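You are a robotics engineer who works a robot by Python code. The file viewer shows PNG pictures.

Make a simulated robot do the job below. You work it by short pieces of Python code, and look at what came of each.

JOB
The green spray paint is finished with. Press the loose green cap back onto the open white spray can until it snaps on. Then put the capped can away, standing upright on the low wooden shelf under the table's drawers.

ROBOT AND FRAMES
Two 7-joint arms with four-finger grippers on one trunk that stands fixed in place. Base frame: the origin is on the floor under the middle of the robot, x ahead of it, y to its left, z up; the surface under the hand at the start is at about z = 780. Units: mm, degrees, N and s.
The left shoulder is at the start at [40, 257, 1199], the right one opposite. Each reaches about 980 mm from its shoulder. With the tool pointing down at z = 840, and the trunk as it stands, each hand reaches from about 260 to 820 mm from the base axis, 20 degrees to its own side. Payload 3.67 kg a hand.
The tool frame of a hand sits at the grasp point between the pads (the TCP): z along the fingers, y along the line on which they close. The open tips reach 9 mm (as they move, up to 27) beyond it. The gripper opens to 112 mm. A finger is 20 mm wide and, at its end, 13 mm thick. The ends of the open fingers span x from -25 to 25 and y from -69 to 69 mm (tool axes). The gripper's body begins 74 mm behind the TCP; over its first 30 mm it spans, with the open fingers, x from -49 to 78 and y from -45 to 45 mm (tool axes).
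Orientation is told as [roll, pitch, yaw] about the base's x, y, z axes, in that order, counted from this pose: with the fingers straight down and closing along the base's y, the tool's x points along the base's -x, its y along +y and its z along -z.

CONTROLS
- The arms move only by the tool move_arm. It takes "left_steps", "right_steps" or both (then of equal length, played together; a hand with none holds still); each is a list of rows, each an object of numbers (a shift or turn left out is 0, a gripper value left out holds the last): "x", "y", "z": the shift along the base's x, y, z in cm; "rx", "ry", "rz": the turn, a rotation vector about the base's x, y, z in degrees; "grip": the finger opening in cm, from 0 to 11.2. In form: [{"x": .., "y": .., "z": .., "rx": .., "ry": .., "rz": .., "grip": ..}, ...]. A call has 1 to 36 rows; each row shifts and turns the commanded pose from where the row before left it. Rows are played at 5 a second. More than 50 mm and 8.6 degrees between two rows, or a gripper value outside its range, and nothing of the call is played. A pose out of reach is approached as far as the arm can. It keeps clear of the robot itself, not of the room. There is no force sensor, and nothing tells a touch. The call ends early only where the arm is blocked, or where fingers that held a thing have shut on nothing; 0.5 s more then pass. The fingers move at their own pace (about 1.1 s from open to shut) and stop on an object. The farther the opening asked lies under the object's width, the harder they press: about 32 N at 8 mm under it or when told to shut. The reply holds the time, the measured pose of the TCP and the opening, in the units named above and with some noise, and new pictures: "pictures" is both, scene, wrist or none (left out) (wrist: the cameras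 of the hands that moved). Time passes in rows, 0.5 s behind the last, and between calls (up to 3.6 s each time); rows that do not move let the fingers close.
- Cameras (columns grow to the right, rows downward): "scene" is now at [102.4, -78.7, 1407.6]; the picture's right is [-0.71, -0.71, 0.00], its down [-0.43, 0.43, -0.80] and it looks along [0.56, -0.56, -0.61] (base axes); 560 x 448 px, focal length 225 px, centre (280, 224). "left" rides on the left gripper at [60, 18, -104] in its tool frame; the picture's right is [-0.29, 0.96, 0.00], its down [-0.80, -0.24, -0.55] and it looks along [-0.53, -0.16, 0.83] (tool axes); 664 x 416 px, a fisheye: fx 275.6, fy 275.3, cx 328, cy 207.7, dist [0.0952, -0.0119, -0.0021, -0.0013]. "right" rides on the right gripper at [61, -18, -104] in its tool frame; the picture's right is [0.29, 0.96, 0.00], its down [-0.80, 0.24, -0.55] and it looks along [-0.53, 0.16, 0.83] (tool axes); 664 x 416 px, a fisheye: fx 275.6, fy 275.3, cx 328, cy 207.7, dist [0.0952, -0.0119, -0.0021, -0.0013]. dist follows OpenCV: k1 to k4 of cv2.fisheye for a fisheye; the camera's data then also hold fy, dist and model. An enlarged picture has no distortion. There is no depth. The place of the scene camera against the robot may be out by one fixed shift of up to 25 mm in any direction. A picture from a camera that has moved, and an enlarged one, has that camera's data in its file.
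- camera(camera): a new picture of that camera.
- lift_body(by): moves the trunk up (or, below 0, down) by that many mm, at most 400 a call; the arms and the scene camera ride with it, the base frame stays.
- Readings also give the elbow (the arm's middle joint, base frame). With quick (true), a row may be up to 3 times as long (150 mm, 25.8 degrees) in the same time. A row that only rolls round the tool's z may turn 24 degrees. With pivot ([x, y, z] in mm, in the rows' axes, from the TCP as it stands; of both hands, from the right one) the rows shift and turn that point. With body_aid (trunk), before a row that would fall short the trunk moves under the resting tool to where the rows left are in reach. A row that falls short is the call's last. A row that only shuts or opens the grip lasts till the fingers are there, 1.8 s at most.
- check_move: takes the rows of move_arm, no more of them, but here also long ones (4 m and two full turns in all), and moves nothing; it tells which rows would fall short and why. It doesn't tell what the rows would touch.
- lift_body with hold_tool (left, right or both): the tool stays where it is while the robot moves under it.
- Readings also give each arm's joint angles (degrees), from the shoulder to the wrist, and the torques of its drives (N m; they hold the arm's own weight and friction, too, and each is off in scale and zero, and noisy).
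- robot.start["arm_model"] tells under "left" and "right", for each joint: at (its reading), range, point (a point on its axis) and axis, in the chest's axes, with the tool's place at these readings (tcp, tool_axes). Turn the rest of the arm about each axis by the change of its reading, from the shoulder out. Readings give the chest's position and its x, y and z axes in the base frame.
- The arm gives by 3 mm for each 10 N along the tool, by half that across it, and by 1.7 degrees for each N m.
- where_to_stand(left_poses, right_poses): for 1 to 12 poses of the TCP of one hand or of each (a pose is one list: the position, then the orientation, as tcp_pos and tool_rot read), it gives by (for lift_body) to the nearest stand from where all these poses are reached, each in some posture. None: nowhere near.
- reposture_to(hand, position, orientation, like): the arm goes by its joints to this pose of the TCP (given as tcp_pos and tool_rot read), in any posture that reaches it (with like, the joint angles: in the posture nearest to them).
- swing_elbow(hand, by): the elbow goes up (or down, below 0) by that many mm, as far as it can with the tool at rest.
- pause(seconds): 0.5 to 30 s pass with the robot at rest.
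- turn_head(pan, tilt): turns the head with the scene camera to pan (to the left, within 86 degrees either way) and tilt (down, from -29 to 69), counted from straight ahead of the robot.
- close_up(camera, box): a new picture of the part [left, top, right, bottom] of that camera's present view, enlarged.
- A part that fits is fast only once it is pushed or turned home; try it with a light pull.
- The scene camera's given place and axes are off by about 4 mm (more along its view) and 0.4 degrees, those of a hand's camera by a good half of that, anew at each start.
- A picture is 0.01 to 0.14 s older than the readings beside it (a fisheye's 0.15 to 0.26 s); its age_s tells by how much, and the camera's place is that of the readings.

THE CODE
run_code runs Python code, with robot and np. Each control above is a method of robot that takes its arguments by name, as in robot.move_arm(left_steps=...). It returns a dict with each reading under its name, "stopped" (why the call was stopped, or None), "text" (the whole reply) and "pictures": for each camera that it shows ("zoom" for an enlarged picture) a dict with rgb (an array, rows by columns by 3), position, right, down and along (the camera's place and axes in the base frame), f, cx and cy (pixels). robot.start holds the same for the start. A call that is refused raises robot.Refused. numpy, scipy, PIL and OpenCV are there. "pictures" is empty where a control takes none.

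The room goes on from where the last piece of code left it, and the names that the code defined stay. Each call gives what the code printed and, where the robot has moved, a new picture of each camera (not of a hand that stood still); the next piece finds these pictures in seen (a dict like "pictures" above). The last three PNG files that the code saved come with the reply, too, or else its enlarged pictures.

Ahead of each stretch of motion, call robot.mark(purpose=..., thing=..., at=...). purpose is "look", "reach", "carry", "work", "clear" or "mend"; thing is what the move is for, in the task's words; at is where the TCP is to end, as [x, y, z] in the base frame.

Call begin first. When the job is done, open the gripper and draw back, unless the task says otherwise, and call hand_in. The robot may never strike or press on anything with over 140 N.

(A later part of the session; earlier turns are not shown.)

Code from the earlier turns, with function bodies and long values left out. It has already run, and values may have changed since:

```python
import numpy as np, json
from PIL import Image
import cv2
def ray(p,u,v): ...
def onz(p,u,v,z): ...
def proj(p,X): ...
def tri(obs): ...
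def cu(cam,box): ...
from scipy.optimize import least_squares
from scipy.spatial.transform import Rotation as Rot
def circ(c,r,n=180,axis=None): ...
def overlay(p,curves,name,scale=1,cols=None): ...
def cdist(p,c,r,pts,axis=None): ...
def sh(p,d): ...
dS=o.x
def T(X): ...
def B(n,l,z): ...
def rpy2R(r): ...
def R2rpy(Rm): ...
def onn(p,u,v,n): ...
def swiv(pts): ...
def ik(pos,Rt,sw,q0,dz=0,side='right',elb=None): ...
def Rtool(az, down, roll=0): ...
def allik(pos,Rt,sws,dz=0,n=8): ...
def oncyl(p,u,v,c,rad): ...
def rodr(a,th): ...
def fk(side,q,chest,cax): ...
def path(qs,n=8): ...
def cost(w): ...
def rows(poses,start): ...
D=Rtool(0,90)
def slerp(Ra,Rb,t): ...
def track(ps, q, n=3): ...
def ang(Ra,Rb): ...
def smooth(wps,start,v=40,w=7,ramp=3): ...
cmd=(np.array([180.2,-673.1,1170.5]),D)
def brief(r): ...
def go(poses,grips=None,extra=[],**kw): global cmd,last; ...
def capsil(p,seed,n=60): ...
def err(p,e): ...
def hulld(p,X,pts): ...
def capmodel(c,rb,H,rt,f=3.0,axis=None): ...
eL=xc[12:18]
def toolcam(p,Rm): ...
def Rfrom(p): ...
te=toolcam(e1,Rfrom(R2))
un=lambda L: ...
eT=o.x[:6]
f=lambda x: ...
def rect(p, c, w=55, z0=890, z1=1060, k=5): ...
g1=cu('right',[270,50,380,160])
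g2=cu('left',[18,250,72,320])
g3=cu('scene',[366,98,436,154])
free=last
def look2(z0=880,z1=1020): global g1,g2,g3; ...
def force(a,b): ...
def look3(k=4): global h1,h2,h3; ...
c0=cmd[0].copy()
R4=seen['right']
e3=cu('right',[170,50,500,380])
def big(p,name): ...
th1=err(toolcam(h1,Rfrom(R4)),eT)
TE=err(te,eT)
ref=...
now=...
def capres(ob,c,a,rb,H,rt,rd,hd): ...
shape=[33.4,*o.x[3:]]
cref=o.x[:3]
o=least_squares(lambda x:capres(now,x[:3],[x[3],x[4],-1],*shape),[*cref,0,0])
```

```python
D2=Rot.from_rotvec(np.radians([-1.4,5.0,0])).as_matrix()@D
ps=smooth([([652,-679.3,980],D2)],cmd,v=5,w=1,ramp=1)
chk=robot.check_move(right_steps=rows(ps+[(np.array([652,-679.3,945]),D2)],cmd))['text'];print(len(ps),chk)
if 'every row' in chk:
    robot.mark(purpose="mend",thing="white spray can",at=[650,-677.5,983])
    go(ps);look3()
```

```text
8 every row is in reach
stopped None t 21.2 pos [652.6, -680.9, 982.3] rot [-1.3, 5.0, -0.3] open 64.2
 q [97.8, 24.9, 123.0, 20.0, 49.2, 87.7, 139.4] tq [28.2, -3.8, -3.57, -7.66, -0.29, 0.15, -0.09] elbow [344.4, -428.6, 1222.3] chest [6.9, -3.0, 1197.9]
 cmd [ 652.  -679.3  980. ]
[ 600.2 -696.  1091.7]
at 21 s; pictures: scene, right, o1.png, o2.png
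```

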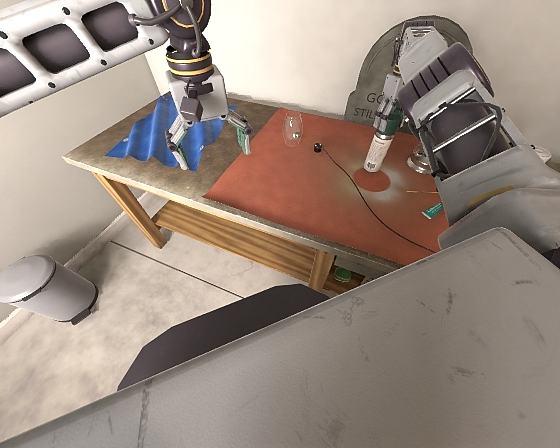

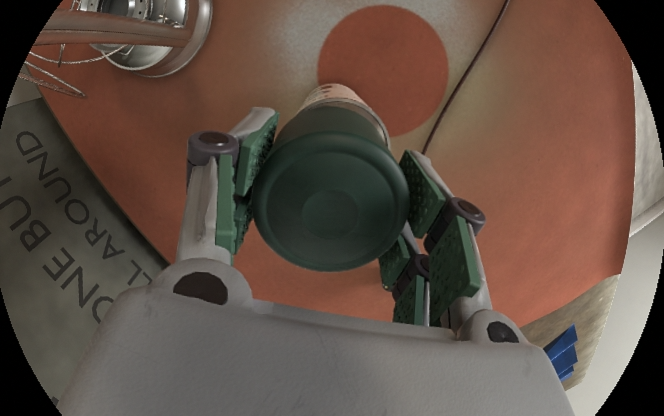

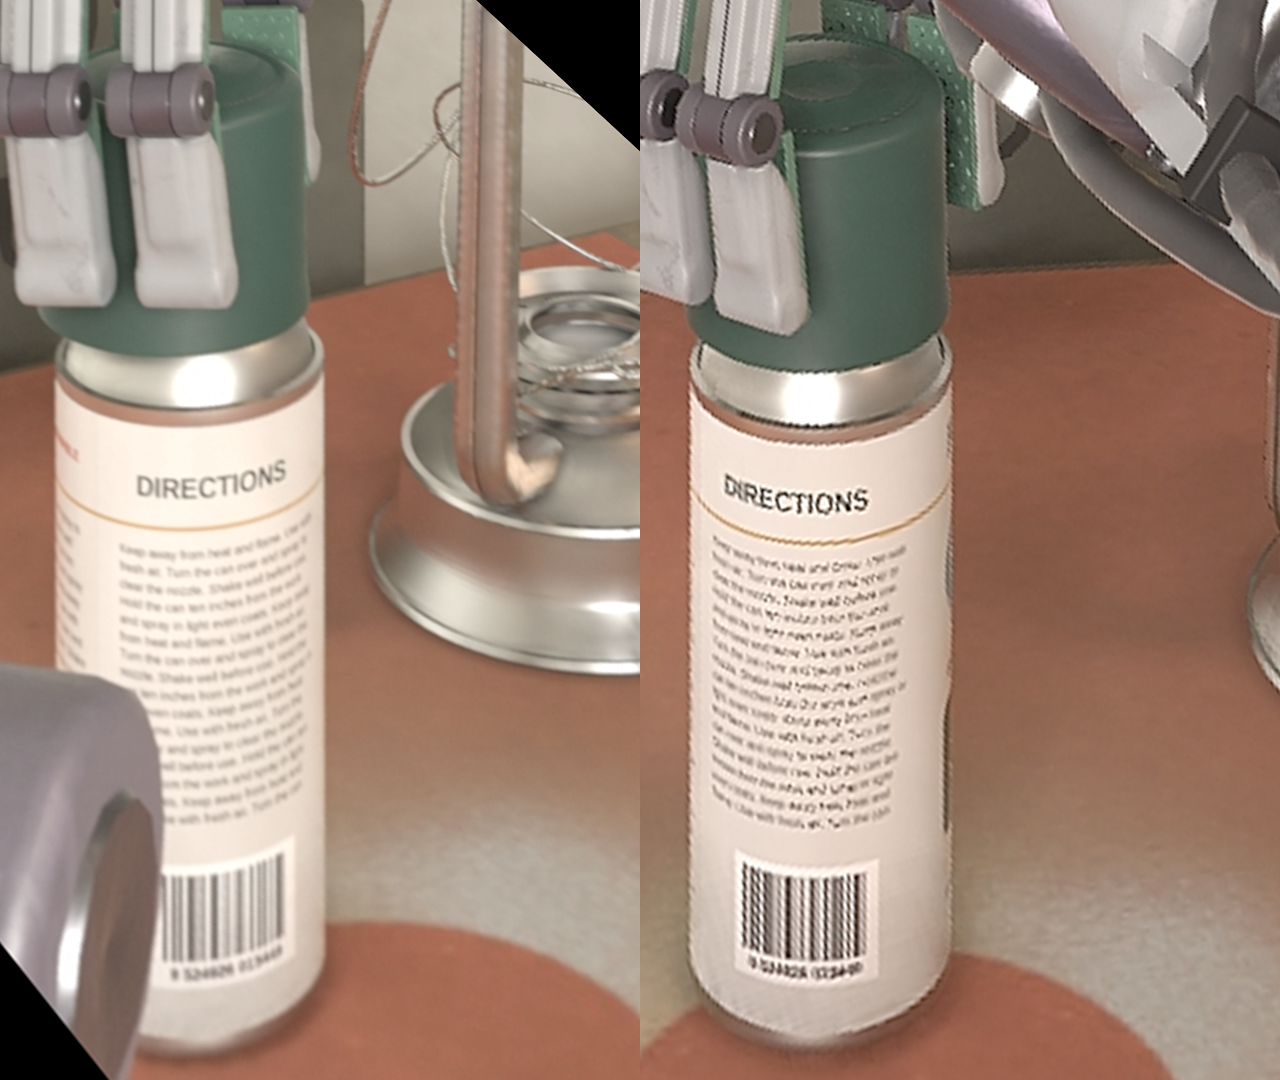

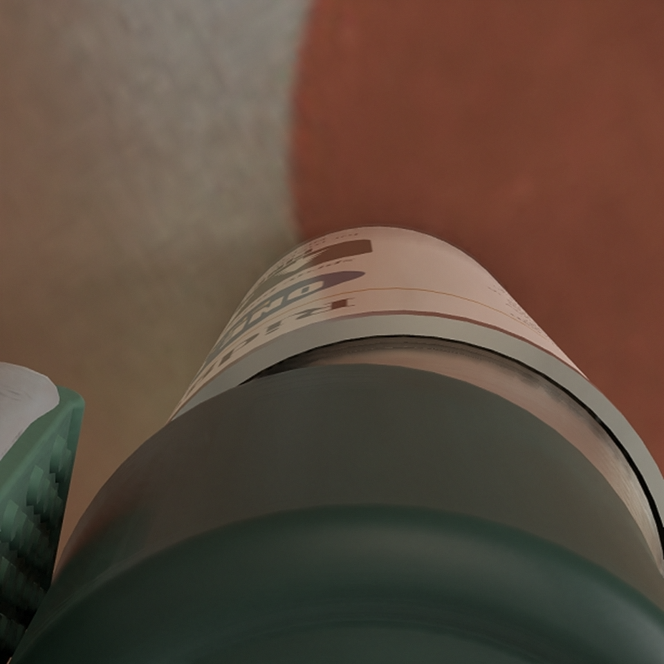

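```python
cx,cy=647.5,-677.5
def look2(z0=890,z1=1020,k=6,w=52):
    global g1,g2,g3
    g1=cu('right',[270,60,400,190]);g2=cu('left',[34,252,88,322]);g3=cu('scene',[344,102,428,169])
    i2,r2=rect(err(g2,eL),[cx,cy],z0=z0,z1=z1,k=k,w=w);i3,r3=rect(sh(g3,dS),[cx,cy],z0=z0,z1=z1,k=k,w=w)
    Image.fromarray(np.hstack([i2,i3])).save('o1.png');Image.fromarray(g1['rgb']).save('o2.png');print(g1['position'],r2,r3)
look2();free=last
```

```text
[ 600.2 -696.  1091.7] [-0.95 -0.3   0.  ] [-0.75 -0.66  0.  ]
at 21 s; pictures: o1.png, o2.png
```

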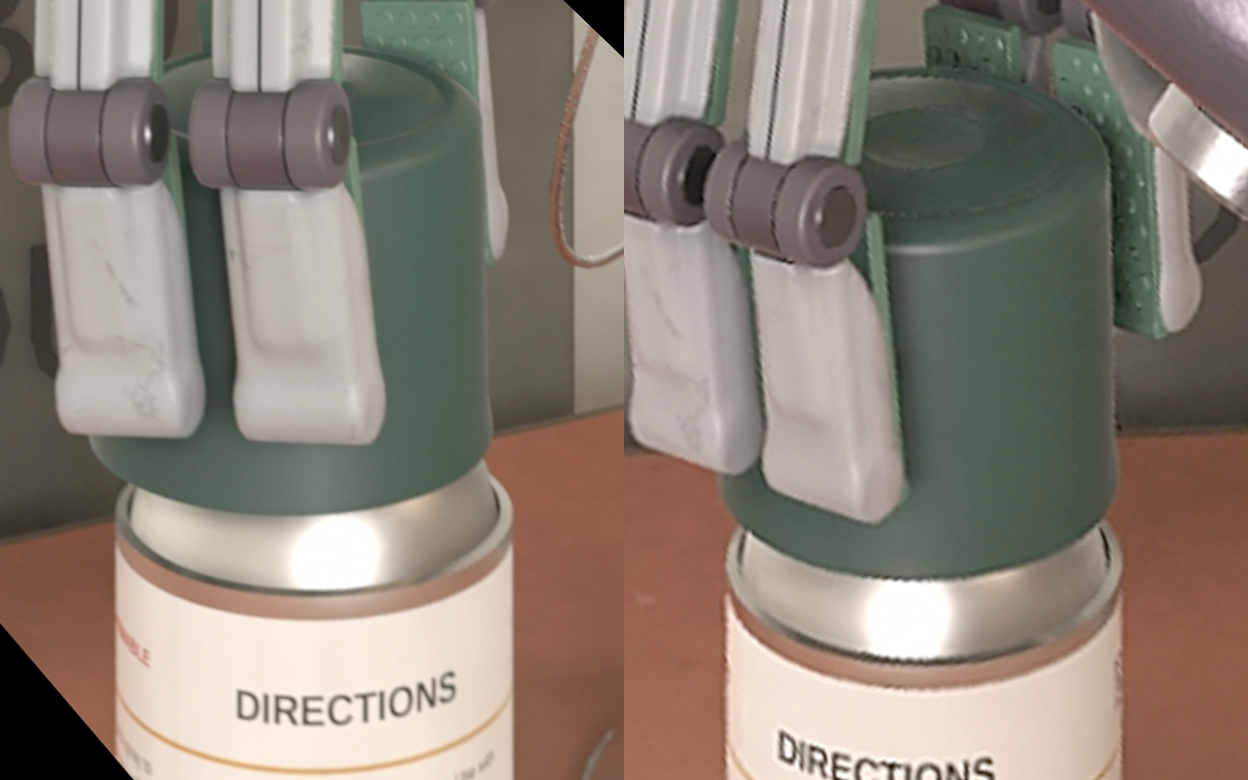

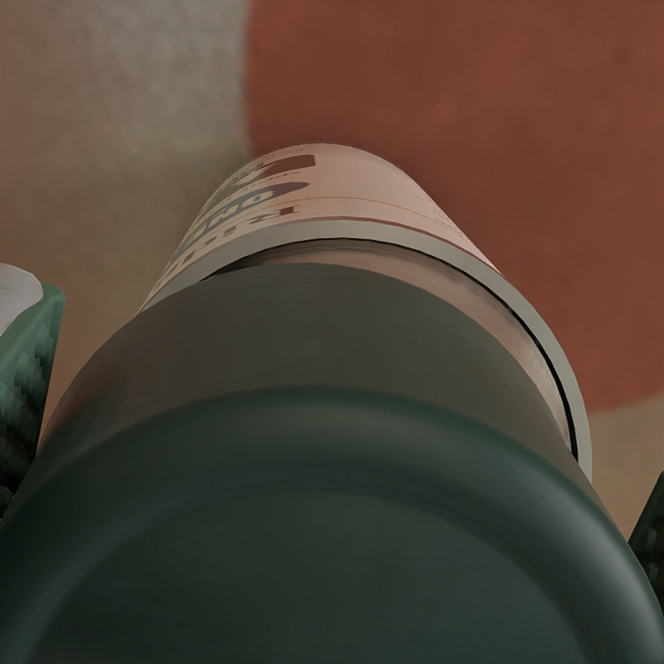

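```python
G1=err(g1,eT);zc=G1['position'][2]-108.8-33
cb=[(45,440),(75,378),(140,313),(200,282),(260,266),(315,262),(380,269),(440,293),(500,340),(545,395),(575,455)]
rm=[(150,298),(200,257),(260,230),(330,220),(400,228),(460,252),(520,297),(565,360),(588,420),(592,465)]
oc=least_squares(lambda x:hulld(G1,circ([x[0],x[1],zc],33.4),cb),[650,-680.]);print('cap',oc.x,np.abs(oc.fun).max())
orr=least_squares(lambda x:hulld(G1,circ([x[0],x[1],zc-10.5],32.6),rm),[650,-680.]);print('rim',orr.x,np.abs(orr.fun).max())
dw=oc.x-orr.x;print(dw)
A=np.array([[.95,.3],[.75,.66],[-.29,.96],[.96*.4,.29*.4]]);b=np.array([3.75,.75,A[2]@dw,A[3]@dw]);dd=np.linalg.lstsq(A,b,rcond=None)[0];print(dd,A@dd-b)
robot.mark(purpose="mend",thing="green cap on the white spray can",at=[647,-676,975])
c0=cmd[0].copy()
go([(c0+[-dd[0]*t,-dd[1]*t,-z],D2) for t,z in ((.4,1),(.8,3),(1,5),(1,7))]);look2();print('force',force(last,free))
```

```text
cap [ 650.91 -680.6 ] 5.649336637427979
rim [ 646.43 -678.62] 3.8742768342244176
[ 4.47 -1.98]
[ 4.09 -2.4 ] [-0.59  0.73 -0.3  -0.2 ]
stopped None t 23.1 pos [645.6, -674.6, 975.8] rot [-1.3, 4.9, -0.2] open 64.2
 q [100.3, 20.7, 122.5, 29.4, 49.1, 84.1, 136.1] tq [27.58, -3.08, -5.32, -8.07, -0.47, 0.23, 0.02] elbow [356.7, -405.5, 1240.0] chest [7.0, -2.6, 1197.9]
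 cmd [ 647.91 -676.9   973.  ]
[ 594.7 -690.7 1085.1] [-0.95 -0.3   0.  ] [-0.75 -0.66  0.  ]
force [ 0.14 -2.   -0.03]
at 23 s; pictures: scene, right, o1.png, o2.png
```

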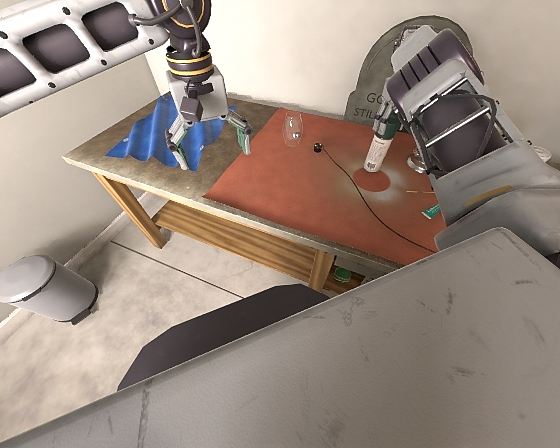

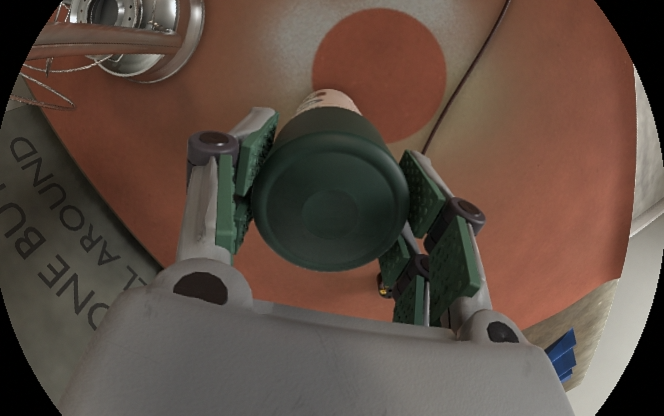

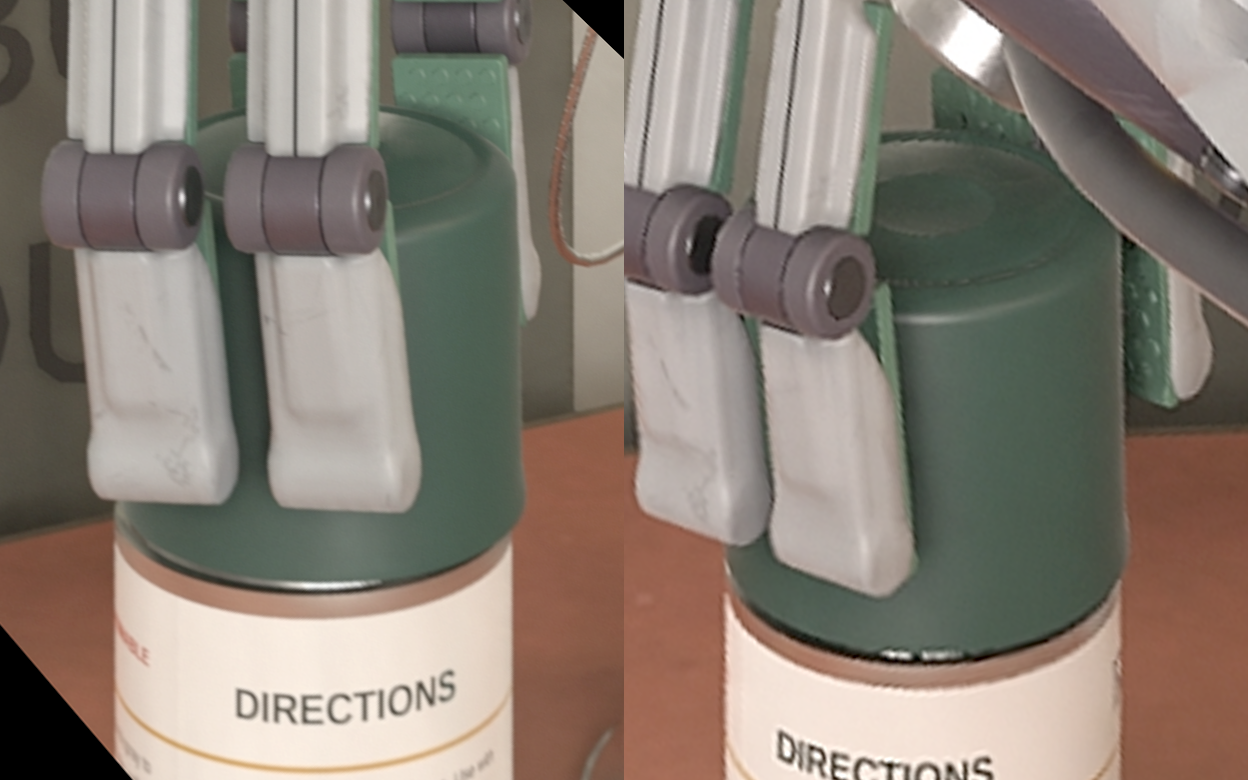

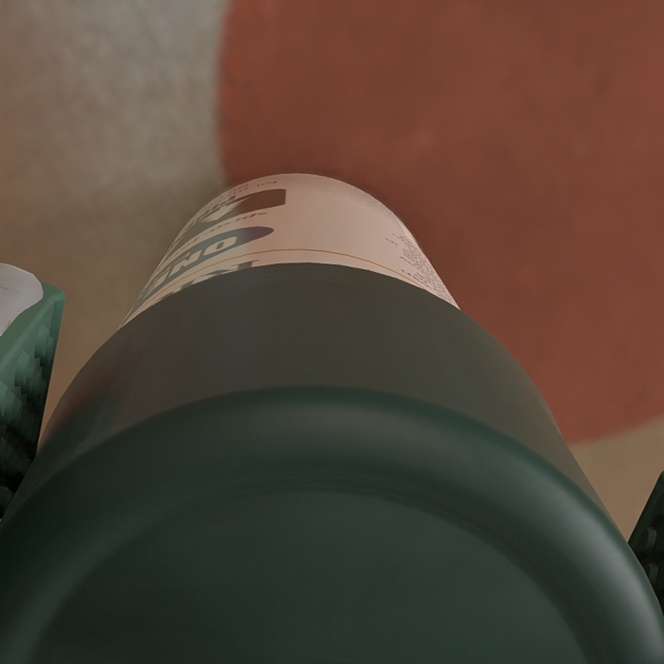

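```python
G1=err(g1,eT);zc=G1['position'][2]-108.8-33
oc=least_squares(lambda x:hulld(G1,circ([x[0],x[1],zc],33.4),cb),[650,-680.]);print('cap',oc.x,np.abs(oc.fun).max(),zc)
Image.fromarray(cv2.resize(np.clip((g1['rgb'][150:380,80:510]/255.)**.7*255,0,255).astype(np.uint8),None,fx=3,fy=3,interpolation=cv2.INTER_CUBIC)).save('o1.png')
im=overlay(G1,[circ([*oc.x,zc],33.4)]+[circ([*oc.x,z],32.6) for z in (786,850,909,935)],'o2.png',scale=3)
Image.fromarray(im[450:1140,240:1530]).save('o2.png')
```

```text
cap [ 645.16 -675.3 ] 5.693029409754843 943.3525801422502
at 23 s; pictures: o1.png, o2.png
```

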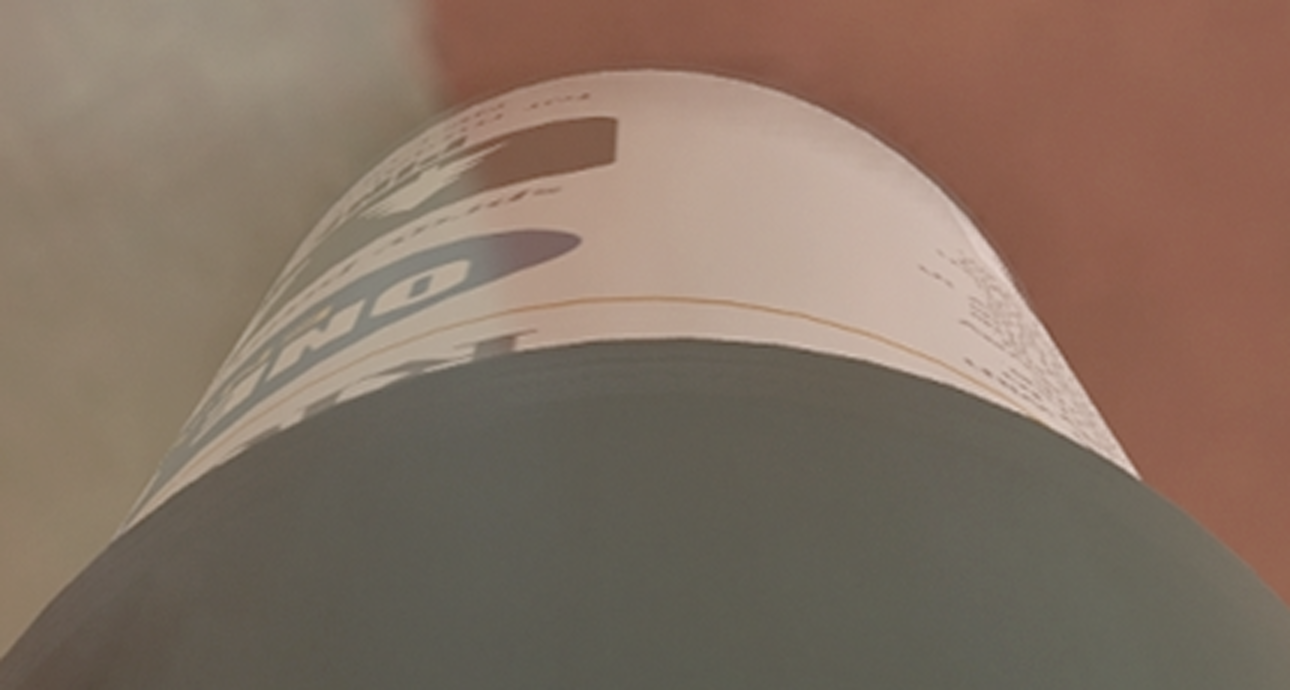

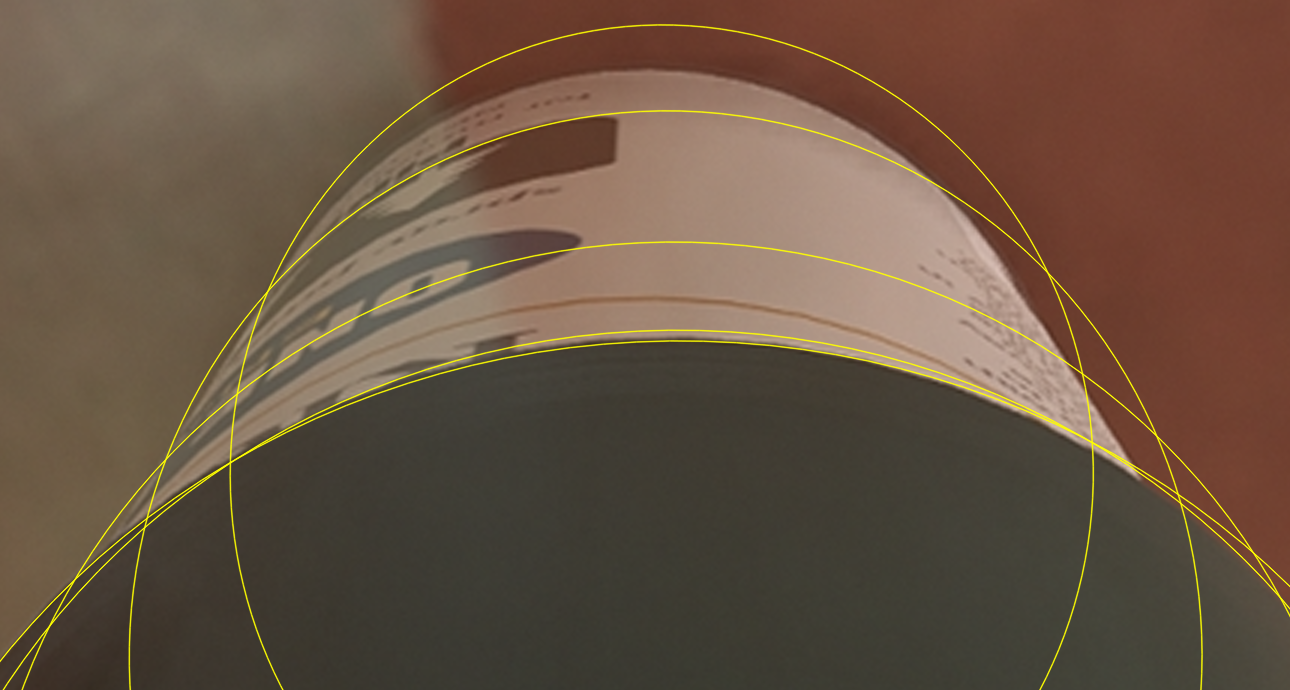

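```python
robot.mark(purpose="work",thing="green cap on the white spray can",at=[648,-676,968])
free=last;c0=cmd[0].copy()
go([(c0+[1.9,-1.0,-z],D2) for z in (0.3,1.5,3)]);look2();print('force',force(last,free))
```

```text
stopped None t 24.0 pos [648.3, -677.2, 971.8] rot [-1.3, 5.0, -0.3] open 64.2
 q [99.2, 21.9, 122.7, 26.8, 49.4, 84.8, 137.1] tq [28.92, -3.95, -4.66, -7.41, -0.3, 0.09, -0.06] elbow [354.2, -411.4, 1231.2] chest [7.0, -3.1, 1197.9]
 cmd [ 649.81 -677.9   970.  ]
[ 595.9 -691.9 1080. ] [-0.95 -0.3   0.  ] [-0.75 -0.66  0.  ]
force [-0.85  1.76  1.66]
at 24 s; pictures: scene, right, o1.png, o2.png
```

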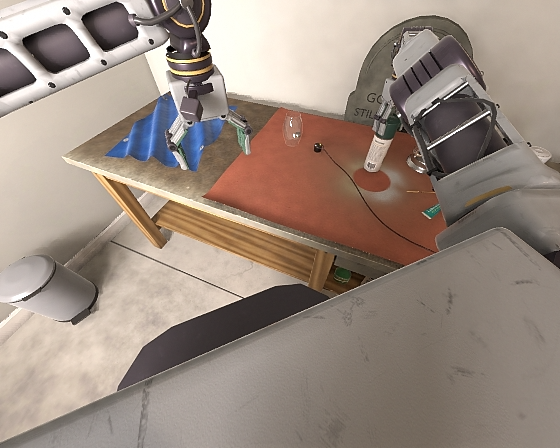

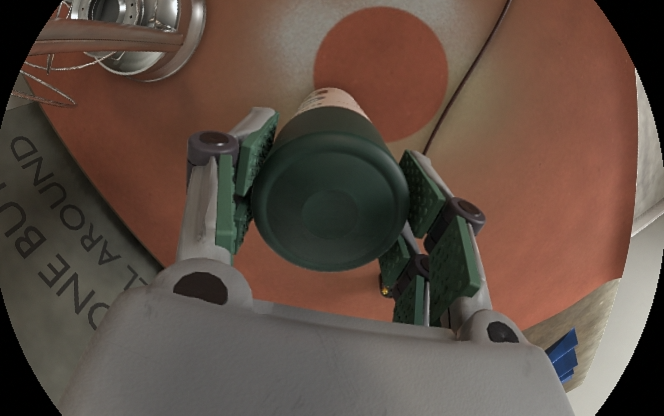

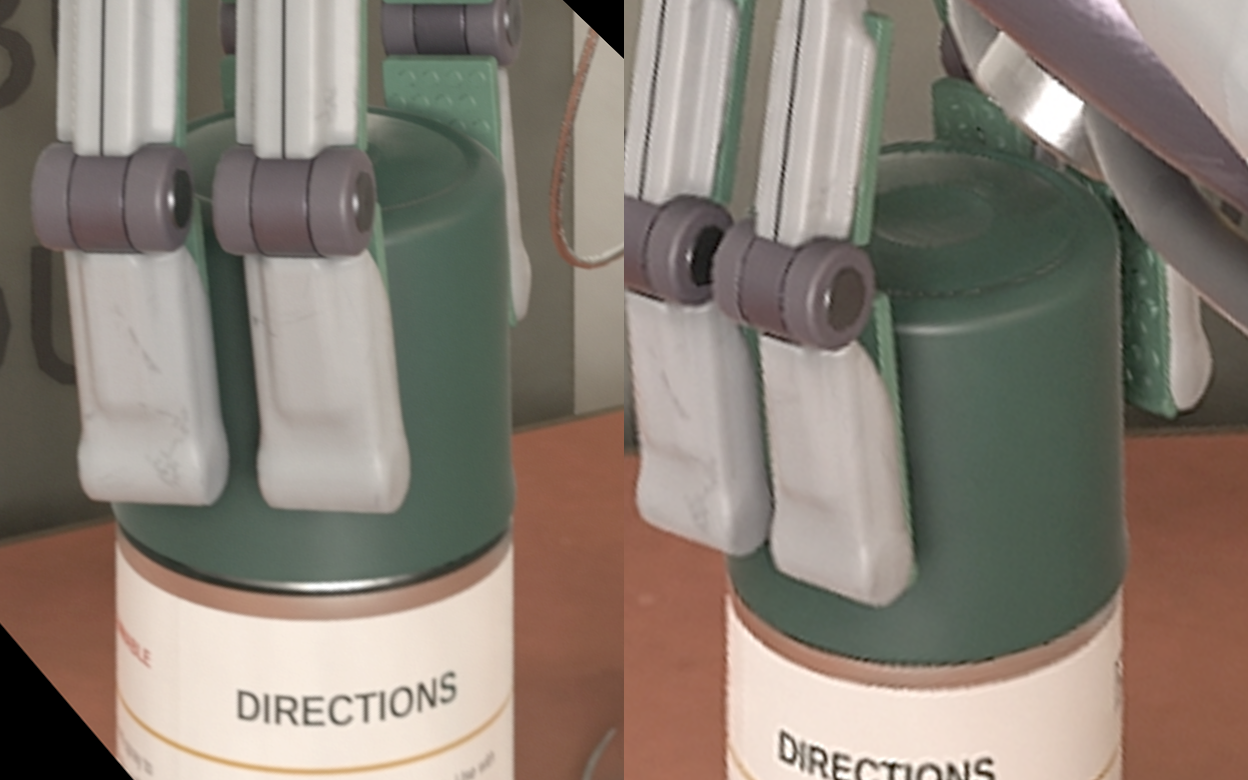

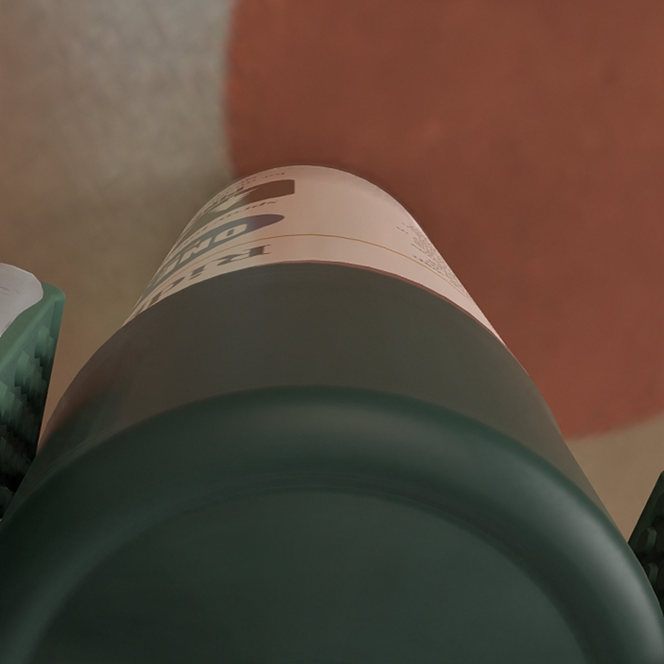

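```python
free=last;c0=cmd[0].copy()
go([(c0+[-0.2,0.7,-z],D2) for z in (1,2,3,4,5)]);look2();print('force',force(last,free))
```

```text
stopped None t 25.1 pos [647.9, -676.5, 968.8] rot [-1.3, 5.0, -0.3] open 64.2
 q [99.0, 21.7, 122.8, 27.2, 49.5, 84.5, 137.0] tq [25.1, -4.52, -4.12, -6.47, -0.17, 0.12, -0.03] elbow [355.3, -409.1, 1230.0] chest [6.7, -2.6, 1198.0]
 cmd [ 649.61 -677.2   965.  ]
[ 597.2 -691.  1077.6] [-0.95 -0.3   0.  ] [-0.75 -0.66  0.  ]
force [ 0.54  0.68 -6.05]
at 25 s; pictures: scene, o1.png, o2.png
```

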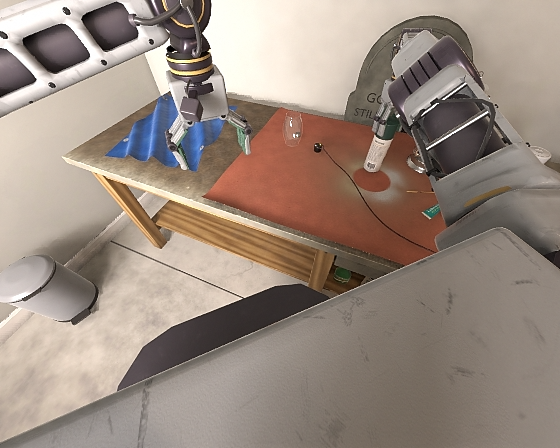

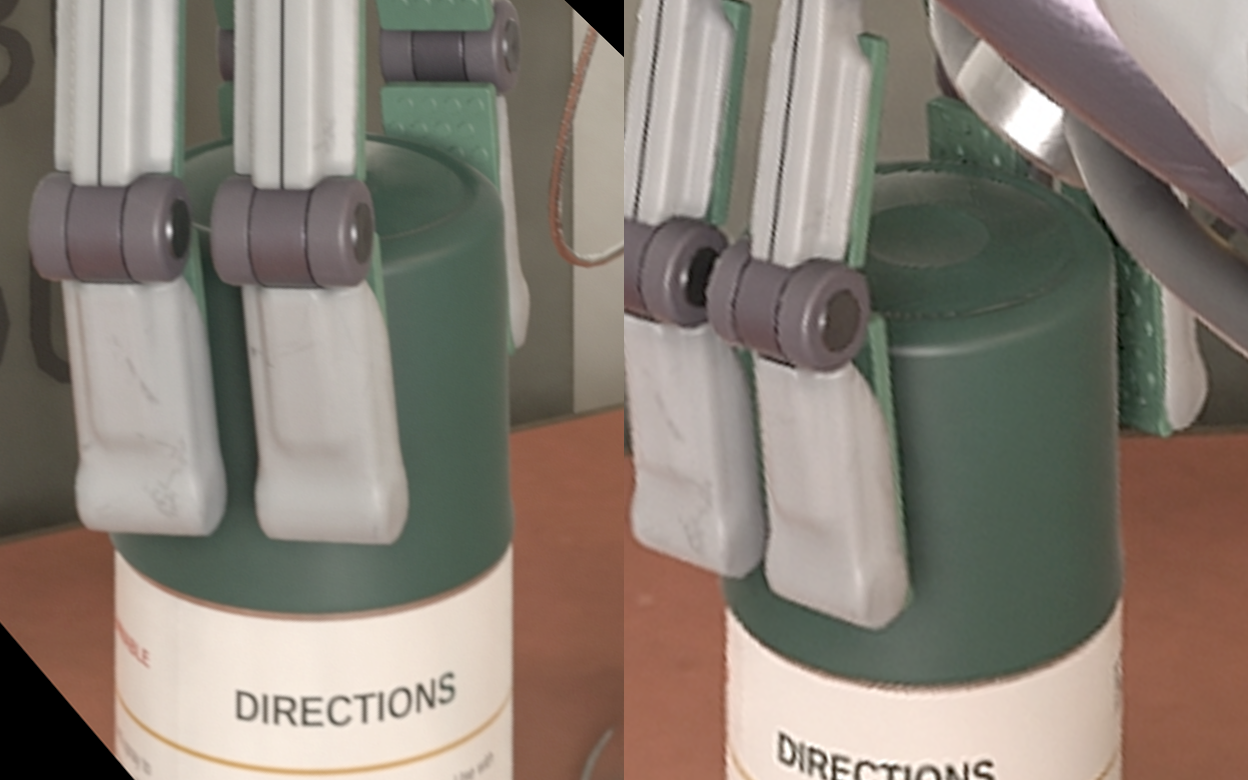

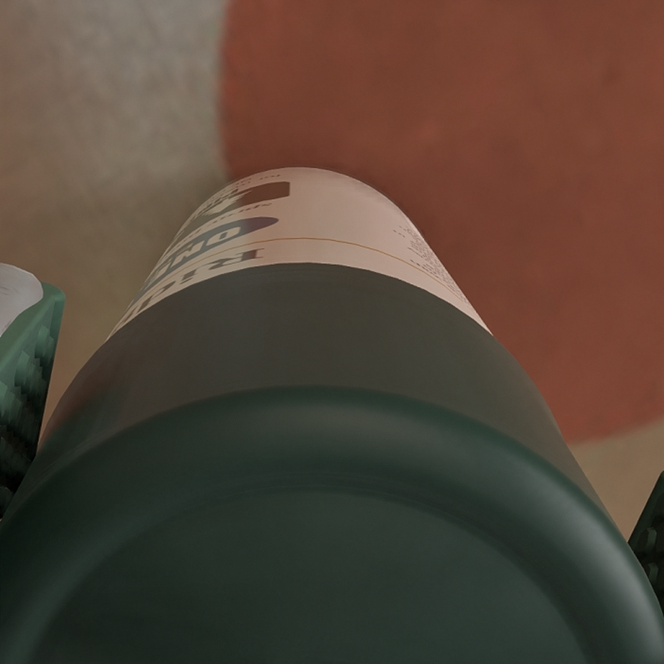

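```python
c0=cmd[0].copy()
go([(c0+[0,0,-z],D2) for z in (1,2,3,4)]);look2();print('force',force(last,free))
```

```text
stopped None t 26.1 pos [647.8, -676.3, 968.5] rot [-1.5, 5.0, -0.3] open 64.2
 q [98.8, 21.7, 122.7, 27.1, 49.6, 84.3, 137.0] tq [21.44, -2.43, -2.88, -5.23, -0.37, 0.24, -0.05] elbow [354.9, -412.3, 1230.9] chest [6.1, -1.0, 1198.0]
 cmd [ 649.61 -677.2   961.  ]
[ 596.9 -690.7 1077.3] [-0.95 -0.3   0.  ] [-0.75 -0.66  0.  ]
force [ -0.01  -0.82 -12.02]
at 26 s; pictures: scene, o1.png, o2.png
```

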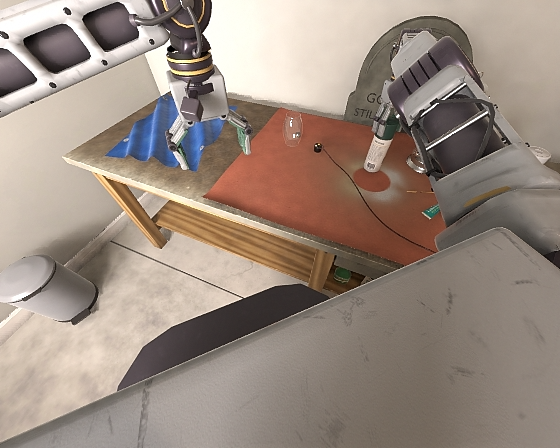

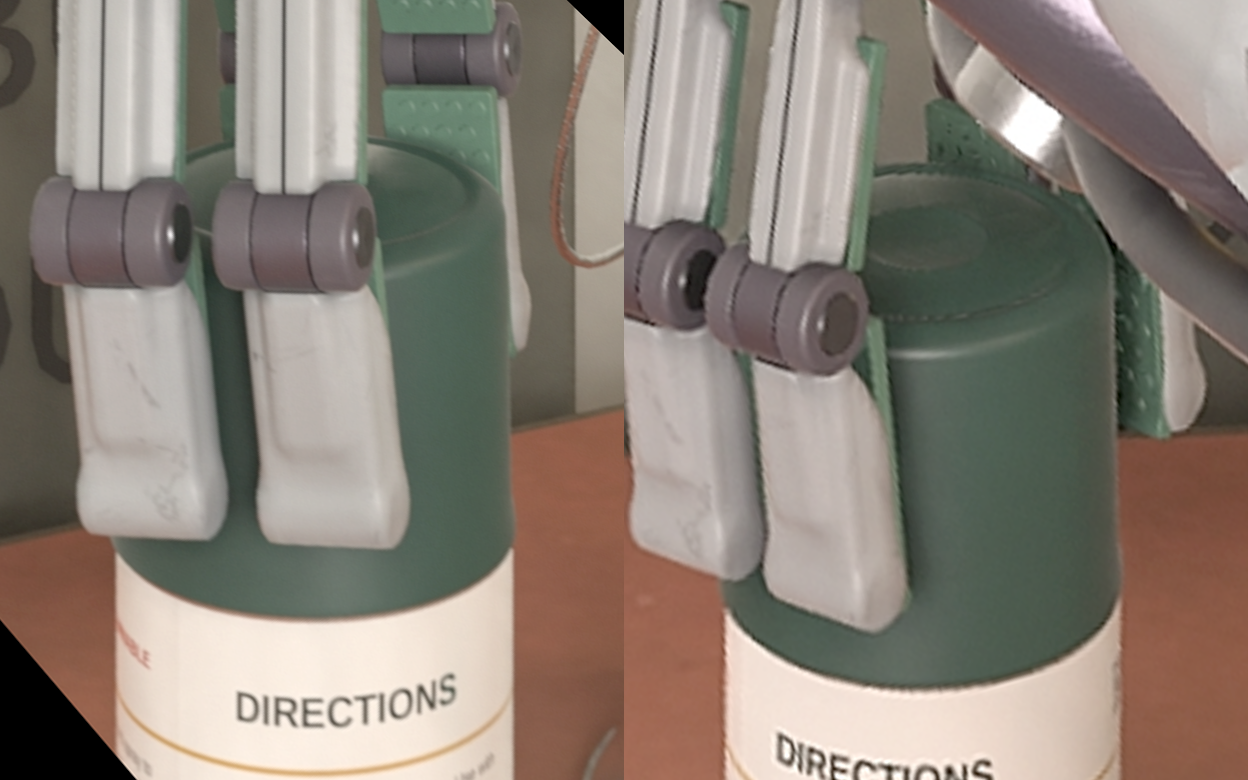

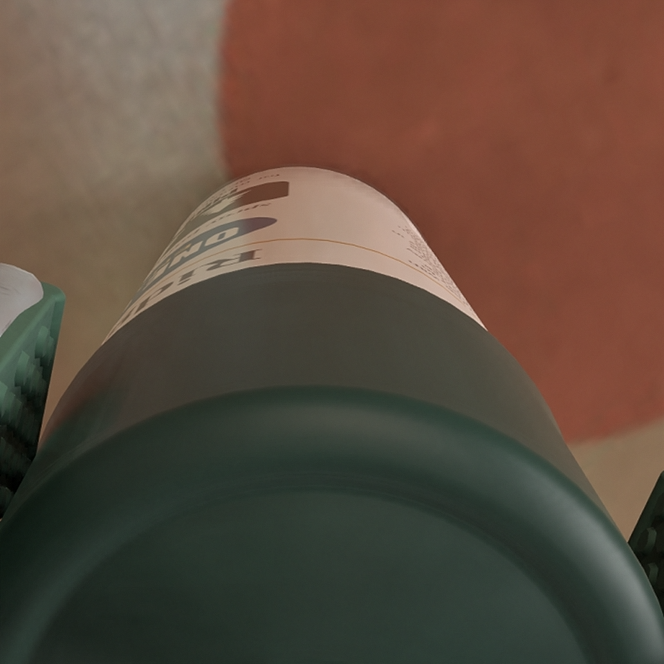

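```python
c0=cmd[0].copy()
go([(c0+[0,0,-z],D2) for z in (1,2,3,4,5)]);look2();print('force',force(last,free))
```

```text
stopped None t 27.3 pos [648.9, -672.1, 967.9] rot [-1.1, 4.6, -0.2] open 64.2
 q [98.4, 22.1, 123.0, 26.0, 49.9, 84.7, 137.2] tq [17.44, 0.09, -2.92, -1.75, -1.0, 0.05, -0.12] elbow [357.2, -414.2, 1230.4] chest [5.8, -0.3, 1198.2]
 cmd [ 649.61 -677.2   956.  ]
[ 596.8 -689.9 1077.4] [-0.95 -0.31  0.  ] [-0.75 -0.66  0.  ]
force [ -3.34  -2.65 -17.83]
at 27 s; pictures: scene, o1.png, o2.png
```

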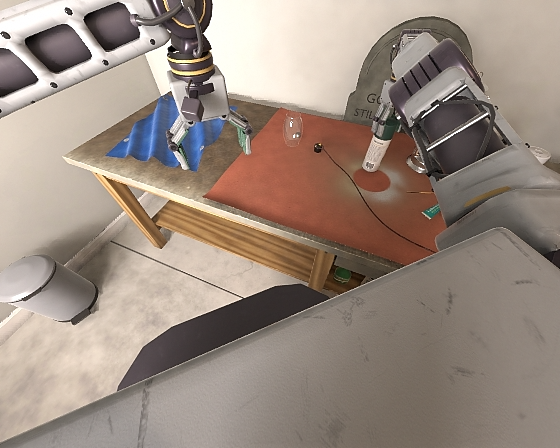

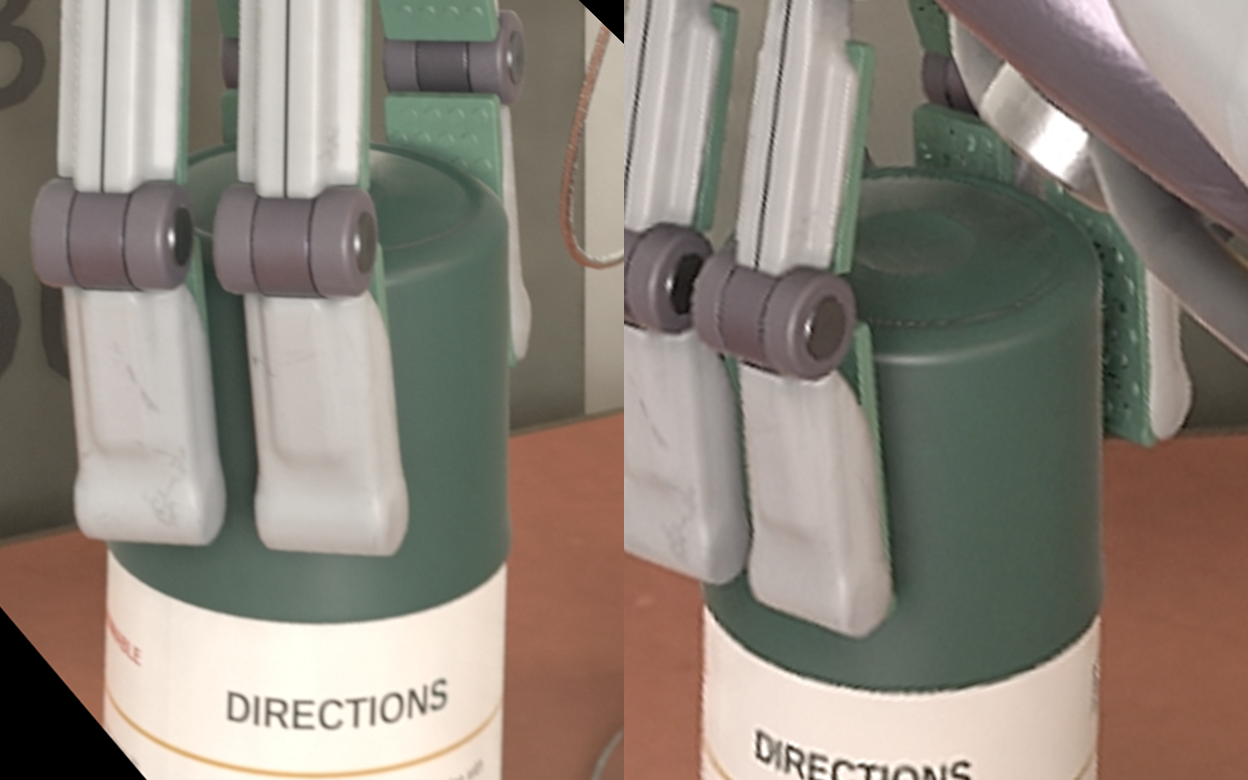

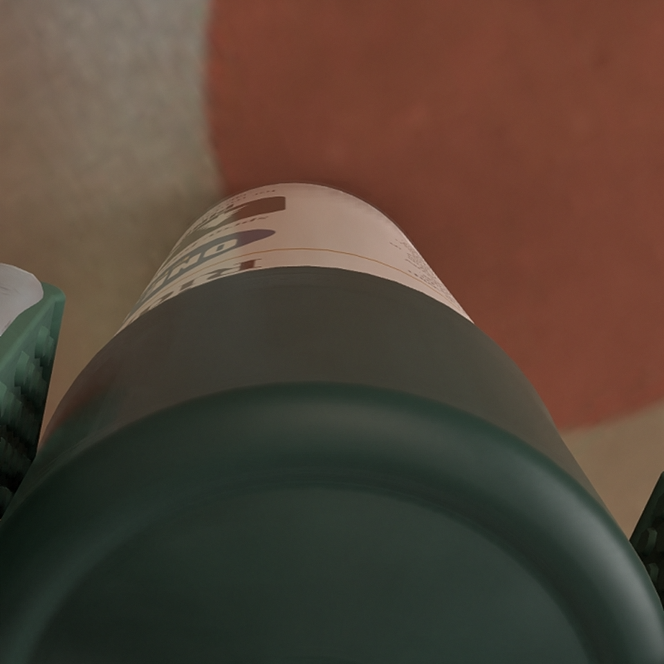

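```python
look3()
```

```text
[ 596.8 -689.9 1077.4]
at 27 s; pictures: o1.png, o2.png
```

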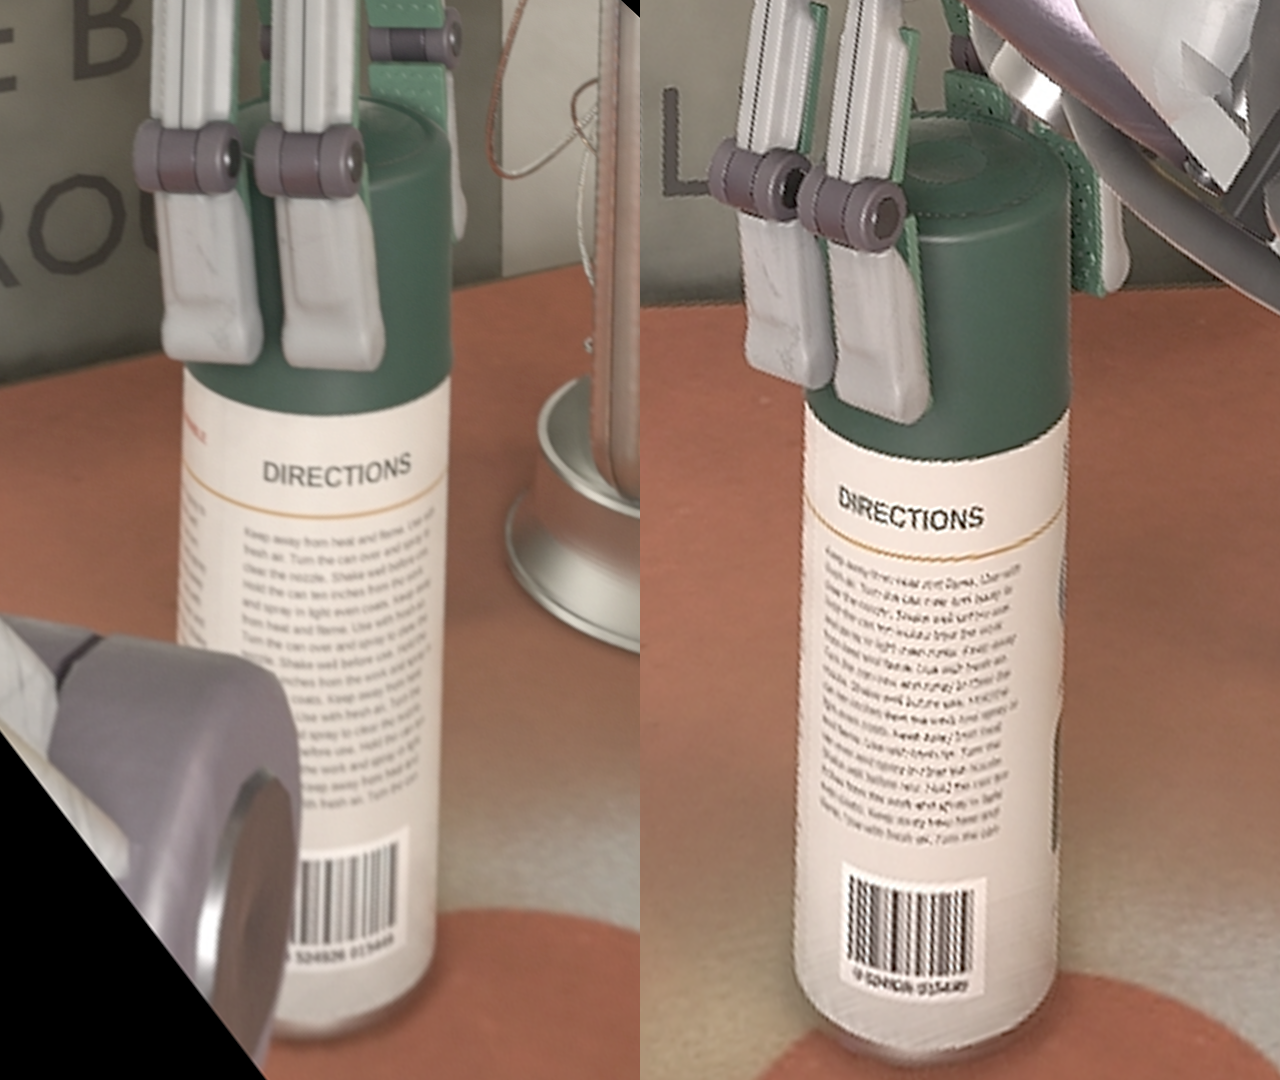

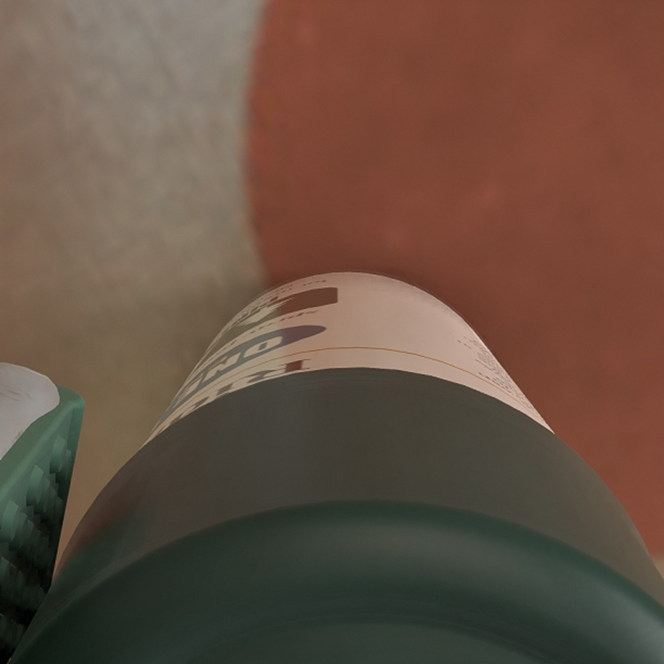

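```python
robot.mark(purpose="work",thing="green cap on the white spray can",at=[650,-673,975])
c0=cmd[0].copy()
go([(c0+[2.5*min(1,z/9),2.5*min(1,z/9),z],D2) for z in (3,6,9,11.5,14,16)]);look3();print('force',force(last,free))
```

```text
stopped None t 29.0 pos [651.7, -674.4, 972.3] rot [-1.3, 4.9, -0.3] open 64.2
 q [99.1, 21.5, 122.4, 26.8, 49.7, 85.0, 137.3] tq [31.36, -5.18, -5.14, -8.66, -0.4, 0.12, -0.03] elbow [355.4, -411.0, 1233.7] chest [7.2, -3.0, 1198.1]
 cmd [ 652.11 -674.7   972.  ]
[ 598.5 -689.8 1081.9]
force [0.62 0.92 3.94]
at 29 s; pictures: scene, right, o1.png, o2.png
```

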